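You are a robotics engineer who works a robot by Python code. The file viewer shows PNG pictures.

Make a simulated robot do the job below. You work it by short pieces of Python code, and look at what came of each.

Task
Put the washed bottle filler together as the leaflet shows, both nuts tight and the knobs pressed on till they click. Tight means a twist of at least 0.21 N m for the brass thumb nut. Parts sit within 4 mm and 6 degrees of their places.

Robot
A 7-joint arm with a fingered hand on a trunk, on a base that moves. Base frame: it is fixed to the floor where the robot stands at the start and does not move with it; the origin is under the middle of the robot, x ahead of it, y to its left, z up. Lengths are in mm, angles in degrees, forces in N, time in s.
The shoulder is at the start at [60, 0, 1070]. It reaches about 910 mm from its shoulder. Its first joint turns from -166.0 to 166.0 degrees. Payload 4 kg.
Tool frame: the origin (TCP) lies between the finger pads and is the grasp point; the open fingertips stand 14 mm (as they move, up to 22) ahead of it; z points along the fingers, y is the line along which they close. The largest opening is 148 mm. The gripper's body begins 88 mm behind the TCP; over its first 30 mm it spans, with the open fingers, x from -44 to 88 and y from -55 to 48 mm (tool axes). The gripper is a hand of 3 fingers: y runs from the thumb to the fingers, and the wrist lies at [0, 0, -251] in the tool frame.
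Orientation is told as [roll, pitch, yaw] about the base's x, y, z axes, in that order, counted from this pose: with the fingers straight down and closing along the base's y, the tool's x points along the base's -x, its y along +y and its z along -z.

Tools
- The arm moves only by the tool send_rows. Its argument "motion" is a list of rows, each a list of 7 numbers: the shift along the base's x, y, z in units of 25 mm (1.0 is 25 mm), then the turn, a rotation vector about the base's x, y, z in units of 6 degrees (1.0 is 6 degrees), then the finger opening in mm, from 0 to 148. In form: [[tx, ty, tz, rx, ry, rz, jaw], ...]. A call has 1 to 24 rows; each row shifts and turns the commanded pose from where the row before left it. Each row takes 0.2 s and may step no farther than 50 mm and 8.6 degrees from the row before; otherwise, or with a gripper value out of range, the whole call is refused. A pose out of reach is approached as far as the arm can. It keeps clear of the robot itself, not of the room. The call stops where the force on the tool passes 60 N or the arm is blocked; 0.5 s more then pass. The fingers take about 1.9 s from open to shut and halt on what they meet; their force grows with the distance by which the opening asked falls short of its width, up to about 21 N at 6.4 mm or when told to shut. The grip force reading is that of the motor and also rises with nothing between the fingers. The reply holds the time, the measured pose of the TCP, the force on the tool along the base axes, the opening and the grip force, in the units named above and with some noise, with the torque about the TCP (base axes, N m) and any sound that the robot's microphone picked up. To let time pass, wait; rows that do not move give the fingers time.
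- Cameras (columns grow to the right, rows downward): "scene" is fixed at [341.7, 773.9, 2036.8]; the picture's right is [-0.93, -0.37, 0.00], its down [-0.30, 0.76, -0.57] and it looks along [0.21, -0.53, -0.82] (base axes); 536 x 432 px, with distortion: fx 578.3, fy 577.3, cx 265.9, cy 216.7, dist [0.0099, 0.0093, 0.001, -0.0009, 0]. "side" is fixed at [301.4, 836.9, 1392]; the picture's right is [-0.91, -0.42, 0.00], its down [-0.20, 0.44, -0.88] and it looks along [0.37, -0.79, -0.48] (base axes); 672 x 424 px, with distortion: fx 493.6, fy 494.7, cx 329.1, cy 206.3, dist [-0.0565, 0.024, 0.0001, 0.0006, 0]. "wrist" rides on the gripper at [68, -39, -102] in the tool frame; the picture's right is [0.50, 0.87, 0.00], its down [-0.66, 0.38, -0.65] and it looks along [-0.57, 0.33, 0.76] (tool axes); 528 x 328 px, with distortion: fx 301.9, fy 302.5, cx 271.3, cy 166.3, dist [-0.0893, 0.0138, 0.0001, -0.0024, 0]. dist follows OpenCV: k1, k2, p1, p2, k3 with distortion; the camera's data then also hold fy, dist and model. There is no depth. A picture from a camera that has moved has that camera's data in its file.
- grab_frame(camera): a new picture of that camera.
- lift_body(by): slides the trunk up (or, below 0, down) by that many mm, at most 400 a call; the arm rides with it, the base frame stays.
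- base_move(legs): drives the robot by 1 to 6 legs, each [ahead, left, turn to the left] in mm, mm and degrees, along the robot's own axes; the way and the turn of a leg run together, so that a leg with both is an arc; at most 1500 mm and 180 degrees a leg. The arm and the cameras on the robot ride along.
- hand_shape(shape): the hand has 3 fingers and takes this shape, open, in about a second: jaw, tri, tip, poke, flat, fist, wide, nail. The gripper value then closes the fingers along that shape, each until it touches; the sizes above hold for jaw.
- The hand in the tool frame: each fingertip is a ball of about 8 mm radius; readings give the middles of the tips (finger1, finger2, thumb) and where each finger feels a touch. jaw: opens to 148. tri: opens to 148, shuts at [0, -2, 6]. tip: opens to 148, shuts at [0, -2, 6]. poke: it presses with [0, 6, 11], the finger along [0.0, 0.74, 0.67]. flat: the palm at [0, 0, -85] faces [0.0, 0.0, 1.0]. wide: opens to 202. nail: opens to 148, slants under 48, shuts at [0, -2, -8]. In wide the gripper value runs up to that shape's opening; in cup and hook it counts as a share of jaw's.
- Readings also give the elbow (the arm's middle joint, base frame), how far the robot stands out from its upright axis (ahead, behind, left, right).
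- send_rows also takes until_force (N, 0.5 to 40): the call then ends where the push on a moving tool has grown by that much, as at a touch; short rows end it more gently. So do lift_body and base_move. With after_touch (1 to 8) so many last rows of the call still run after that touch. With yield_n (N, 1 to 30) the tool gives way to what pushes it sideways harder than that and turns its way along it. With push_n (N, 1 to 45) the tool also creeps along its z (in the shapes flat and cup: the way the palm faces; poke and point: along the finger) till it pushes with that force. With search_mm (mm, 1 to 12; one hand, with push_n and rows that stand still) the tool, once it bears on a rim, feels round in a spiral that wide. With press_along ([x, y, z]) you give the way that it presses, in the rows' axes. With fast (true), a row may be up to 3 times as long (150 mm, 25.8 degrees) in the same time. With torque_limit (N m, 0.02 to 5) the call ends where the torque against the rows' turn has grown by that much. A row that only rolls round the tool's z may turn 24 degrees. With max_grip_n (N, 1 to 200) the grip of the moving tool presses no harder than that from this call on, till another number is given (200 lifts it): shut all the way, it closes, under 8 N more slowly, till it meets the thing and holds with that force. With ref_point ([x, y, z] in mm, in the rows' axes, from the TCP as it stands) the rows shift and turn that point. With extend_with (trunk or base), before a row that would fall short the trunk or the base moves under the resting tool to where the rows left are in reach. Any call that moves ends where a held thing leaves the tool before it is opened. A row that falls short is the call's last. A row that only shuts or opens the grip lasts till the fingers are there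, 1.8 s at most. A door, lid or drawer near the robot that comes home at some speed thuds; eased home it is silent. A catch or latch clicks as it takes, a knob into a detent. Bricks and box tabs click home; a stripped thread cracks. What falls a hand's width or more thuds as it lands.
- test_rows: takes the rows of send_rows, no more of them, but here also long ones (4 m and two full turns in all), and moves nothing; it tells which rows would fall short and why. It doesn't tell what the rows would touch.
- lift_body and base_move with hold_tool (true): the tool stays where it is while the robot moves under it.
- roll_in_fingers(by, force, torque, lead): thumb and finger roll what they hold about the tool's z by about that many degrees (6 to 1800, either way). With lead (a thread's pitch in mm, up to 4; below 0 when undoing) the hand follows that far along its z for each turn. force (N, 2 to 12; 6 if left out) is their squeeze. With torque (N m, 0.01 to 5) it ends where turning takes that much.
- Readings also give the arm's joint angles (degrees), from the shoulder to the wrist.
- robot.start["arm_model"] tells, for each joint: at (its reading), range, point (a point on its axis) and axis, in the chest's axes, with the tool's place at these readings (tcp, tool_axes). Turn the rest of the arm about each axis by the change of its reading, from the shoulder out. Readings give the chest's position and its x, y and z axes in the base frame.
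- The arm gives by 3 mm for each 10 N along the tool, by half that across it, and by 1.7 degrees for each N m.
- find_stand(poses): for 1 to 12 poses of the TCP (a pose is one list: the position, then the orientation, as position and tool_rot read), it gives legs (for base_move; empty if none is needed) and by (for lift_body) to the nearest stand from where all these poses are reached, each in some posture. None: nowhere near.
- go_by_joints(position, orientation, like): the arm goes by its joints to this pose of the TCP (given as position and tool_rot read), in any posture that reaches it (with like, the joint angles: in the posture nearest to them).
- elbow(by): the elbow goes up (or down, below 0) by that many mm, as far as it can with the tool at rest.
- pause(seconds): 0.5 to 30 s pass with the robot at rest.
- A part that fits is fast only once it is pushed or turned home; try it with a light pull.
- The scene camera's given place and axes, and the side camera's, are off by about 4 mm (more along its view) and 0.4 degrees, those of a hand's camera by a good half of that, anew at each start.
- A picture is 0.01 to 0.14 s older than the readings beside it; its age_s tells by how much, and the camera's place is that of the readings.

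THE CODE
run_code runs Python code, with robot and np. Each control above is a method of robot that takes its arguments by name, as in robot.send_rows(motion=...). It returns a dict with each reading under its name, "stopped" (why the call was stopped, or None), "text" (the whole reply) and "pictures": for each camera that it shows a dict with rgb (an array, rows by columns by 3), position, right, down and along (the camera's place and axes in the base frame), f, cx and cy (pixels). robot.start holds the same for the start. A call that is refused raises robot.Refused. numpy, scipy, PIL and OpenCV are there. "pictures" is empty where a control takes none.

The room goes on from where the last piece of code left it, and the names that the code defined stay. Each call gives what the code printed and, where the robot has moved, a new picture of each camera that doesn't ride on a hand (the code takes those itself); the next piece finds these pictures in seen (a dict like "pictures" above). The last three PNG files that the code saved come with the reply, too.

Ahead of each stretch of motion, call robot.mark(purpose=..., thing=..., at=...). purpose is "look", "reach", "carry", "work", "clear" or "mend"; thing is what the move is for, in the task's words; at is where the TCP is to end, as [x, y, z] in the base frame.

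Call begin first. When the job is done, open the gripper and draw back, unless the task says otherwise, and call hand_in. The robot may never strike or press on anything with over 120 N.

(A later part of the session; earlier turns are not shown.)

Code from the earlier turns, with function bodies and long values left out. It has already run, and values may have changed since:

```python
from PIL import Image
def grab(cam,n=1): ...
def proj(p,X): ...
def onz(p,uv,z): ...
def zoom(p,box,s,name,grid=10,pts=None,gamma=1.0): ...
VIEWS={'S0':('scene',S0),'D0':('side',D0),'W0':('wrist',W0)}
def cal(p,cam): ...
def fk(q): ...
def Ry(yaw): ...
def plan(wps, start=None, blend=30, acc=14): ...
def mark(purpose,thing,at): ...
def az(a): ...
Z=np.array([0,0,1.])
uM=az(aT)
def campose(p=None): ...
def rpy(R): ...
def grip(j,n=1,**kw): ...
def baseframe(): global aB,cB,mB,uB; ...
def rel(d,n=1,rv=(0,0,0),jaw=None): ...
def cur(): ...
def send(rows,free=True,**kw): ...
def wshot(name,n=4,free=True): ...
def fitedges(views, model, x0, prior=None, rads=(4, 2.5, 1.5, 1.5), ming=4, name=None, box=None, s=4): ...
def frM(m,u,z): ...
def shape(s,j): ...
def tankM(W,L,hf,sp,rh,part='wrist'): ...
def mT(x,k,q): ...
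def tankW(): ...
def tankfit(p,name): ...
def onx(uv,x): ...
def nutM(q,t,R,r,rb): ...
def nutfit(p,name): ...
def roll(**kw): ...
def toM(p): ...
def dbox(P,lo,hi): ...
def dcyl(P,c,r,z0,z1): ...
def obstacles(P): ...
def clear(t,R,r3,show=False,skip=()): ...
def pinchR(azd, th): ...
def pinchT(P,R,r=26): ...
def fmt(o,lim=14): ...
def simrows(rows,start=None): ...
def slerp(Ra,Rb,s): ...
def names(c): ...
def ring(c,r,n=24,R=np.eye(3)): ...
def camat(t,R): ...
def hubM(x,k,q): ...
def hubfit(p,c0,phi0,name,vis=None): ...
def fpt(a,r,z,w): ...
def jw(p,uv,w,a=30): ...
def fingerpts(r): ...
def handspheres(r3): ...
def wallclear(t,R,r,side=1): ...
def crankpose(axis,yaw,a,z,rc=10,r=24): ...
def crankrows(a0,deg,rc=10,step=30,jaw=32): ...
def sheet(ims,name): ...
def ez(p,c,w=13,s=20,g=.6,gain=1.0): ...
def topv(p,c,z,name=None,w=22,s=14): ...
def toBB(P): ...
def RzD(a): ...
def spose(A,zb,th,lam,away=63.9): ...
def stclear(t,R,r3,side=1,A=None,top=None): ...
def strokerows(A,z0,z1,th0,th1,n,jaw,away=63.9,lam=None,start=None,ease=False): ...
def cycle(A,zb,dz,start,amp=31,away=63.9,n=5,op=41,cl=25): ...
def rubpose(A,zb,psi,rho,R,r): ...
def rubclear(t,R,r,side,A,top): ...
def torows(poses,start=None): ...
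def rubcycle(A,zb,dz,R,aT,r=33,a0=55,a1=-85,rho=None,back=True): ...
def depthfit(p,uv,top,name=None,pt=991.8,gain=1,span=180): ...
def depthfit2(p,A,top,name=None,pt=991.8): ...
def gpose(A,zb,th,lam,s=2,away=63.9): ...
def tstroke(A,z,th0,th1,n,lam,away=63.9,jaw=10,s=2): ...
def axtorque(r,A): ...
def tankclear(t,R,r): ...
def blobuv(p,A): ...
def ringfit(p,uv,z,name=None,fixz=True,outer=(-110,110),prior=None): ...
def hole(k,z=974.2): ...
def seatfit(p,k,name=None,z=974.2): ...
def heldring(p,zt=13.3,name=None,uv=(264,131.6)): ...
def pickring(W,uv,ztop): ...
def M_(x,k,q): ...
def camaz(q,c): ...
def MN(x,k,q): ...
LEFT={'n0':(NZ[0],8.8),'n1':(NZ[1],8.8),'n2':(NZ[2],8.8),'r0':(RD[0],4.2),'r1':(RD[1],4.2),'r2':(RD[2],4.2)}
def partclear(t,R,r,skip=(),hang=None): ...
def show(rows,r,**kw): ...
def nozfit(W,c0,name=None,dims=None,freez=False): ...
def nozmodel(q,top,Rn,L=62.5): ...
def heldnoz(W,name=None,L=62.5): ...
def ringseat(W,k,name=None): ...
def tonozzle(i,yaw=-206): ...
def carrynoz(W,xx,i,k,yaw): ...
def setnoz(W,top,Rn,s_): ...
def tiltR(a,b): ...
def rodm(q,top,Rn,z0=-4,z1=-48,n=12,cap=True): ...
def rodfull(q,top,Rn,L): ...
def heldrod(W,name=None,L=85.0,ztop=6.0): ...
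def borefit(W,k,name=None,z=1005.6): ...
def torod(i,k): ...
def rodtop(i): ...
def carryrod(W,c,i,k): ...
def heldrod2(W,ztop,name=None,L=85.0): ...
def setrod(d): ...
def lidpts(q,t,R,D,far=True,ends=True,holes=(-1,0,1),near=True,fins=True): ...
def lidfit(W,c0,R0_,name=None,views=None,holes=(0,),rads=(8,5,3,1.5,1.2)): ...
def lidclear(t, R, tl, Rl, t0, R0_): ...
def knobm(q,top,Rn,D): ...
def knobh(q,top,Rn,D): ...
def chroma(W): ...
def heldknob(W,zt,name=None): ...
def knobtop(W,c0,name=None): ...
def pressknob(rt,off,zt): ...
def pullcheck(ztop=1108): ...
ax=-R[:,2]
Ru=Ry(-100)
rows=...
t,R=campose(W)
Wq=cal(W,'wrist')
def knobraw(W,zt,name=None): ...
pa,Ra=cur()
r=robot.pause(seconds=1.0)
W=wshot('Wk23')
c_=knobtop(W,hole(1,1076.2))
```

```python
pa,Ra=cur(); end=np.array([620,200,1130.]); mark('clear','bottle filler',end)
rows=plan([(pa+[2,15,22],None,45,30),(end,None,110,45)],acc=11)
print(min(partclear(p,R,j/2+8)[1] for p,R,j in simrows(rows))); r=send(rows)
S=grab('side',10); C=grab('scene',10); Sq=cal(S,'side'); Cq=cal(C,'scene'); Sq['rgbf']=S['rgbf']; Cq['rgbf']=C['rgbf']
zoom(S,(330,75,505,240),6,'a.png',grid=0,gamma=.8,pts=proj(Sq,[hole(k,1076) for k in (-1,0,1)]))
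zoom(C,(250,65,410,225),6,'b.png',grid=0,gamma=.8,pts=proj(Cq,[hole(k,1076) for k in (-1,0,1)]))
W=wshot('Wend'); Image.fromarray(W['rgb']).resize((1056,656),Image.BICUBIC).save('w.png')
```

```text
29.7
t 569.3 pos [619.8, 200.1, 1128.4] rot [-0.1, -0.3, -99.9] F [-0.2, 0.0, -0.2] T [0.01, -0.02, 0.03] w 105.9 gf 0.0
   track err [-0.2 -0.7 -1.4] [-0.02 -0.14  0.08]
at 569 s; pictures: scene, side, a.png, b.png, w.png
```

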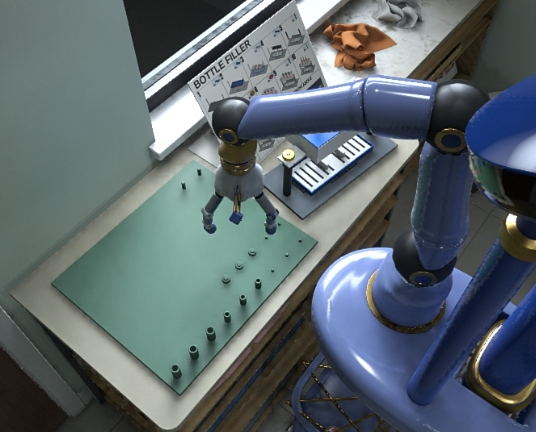

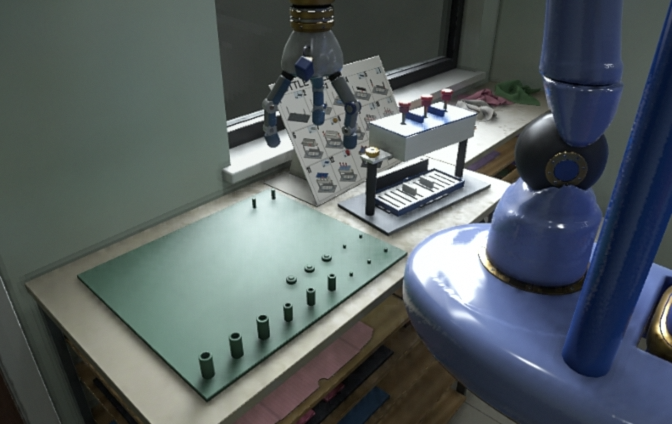

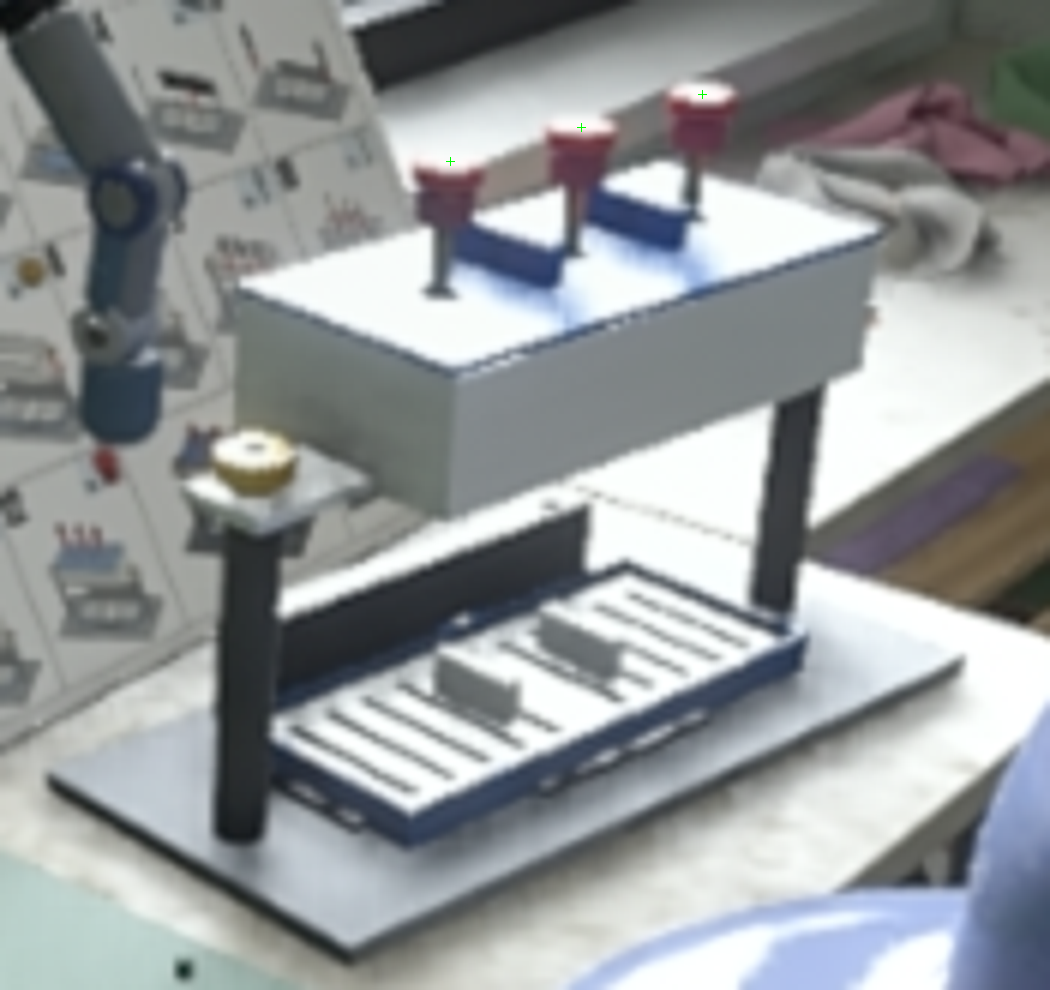

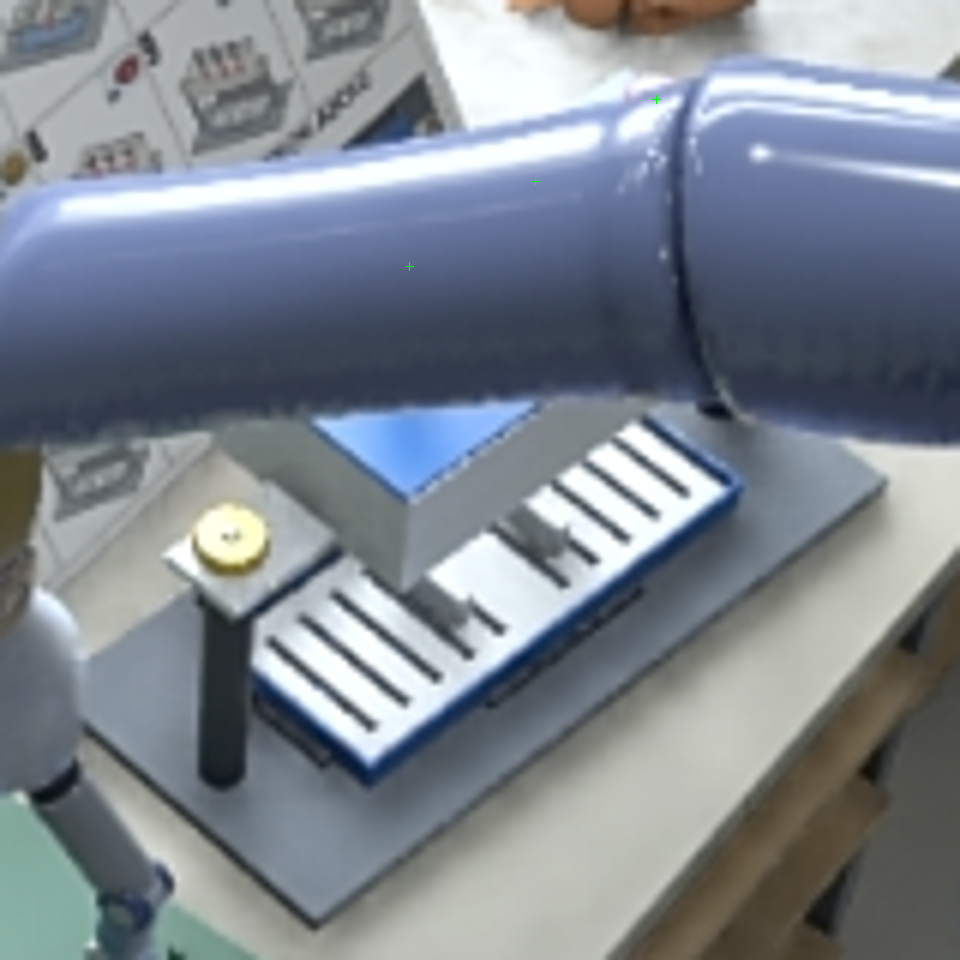

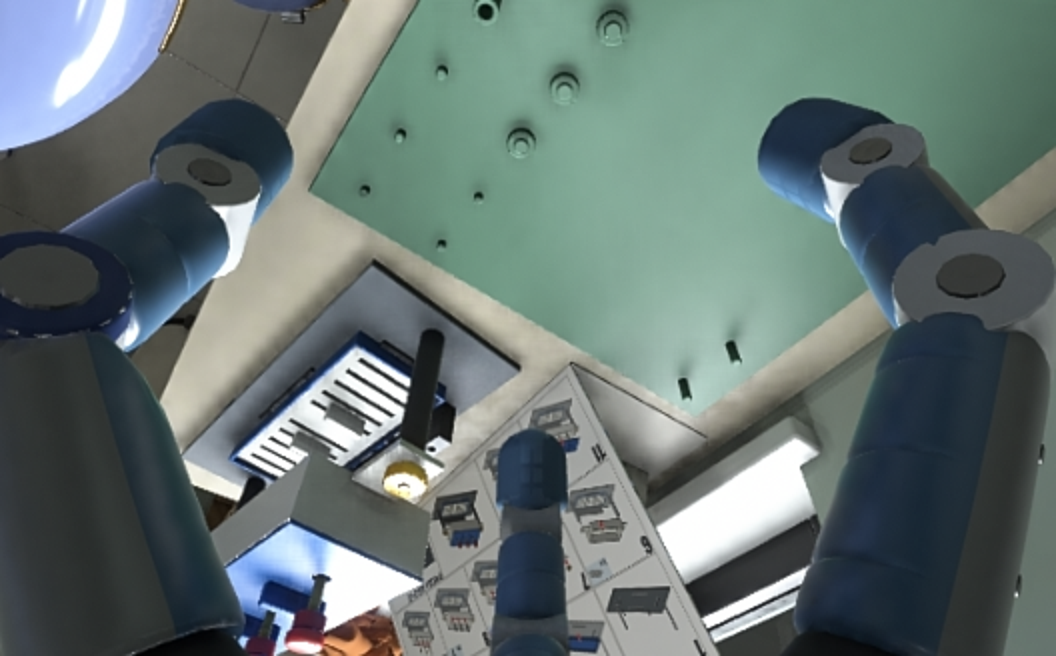

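Request:
hand_in()

```text
Handed in.
```

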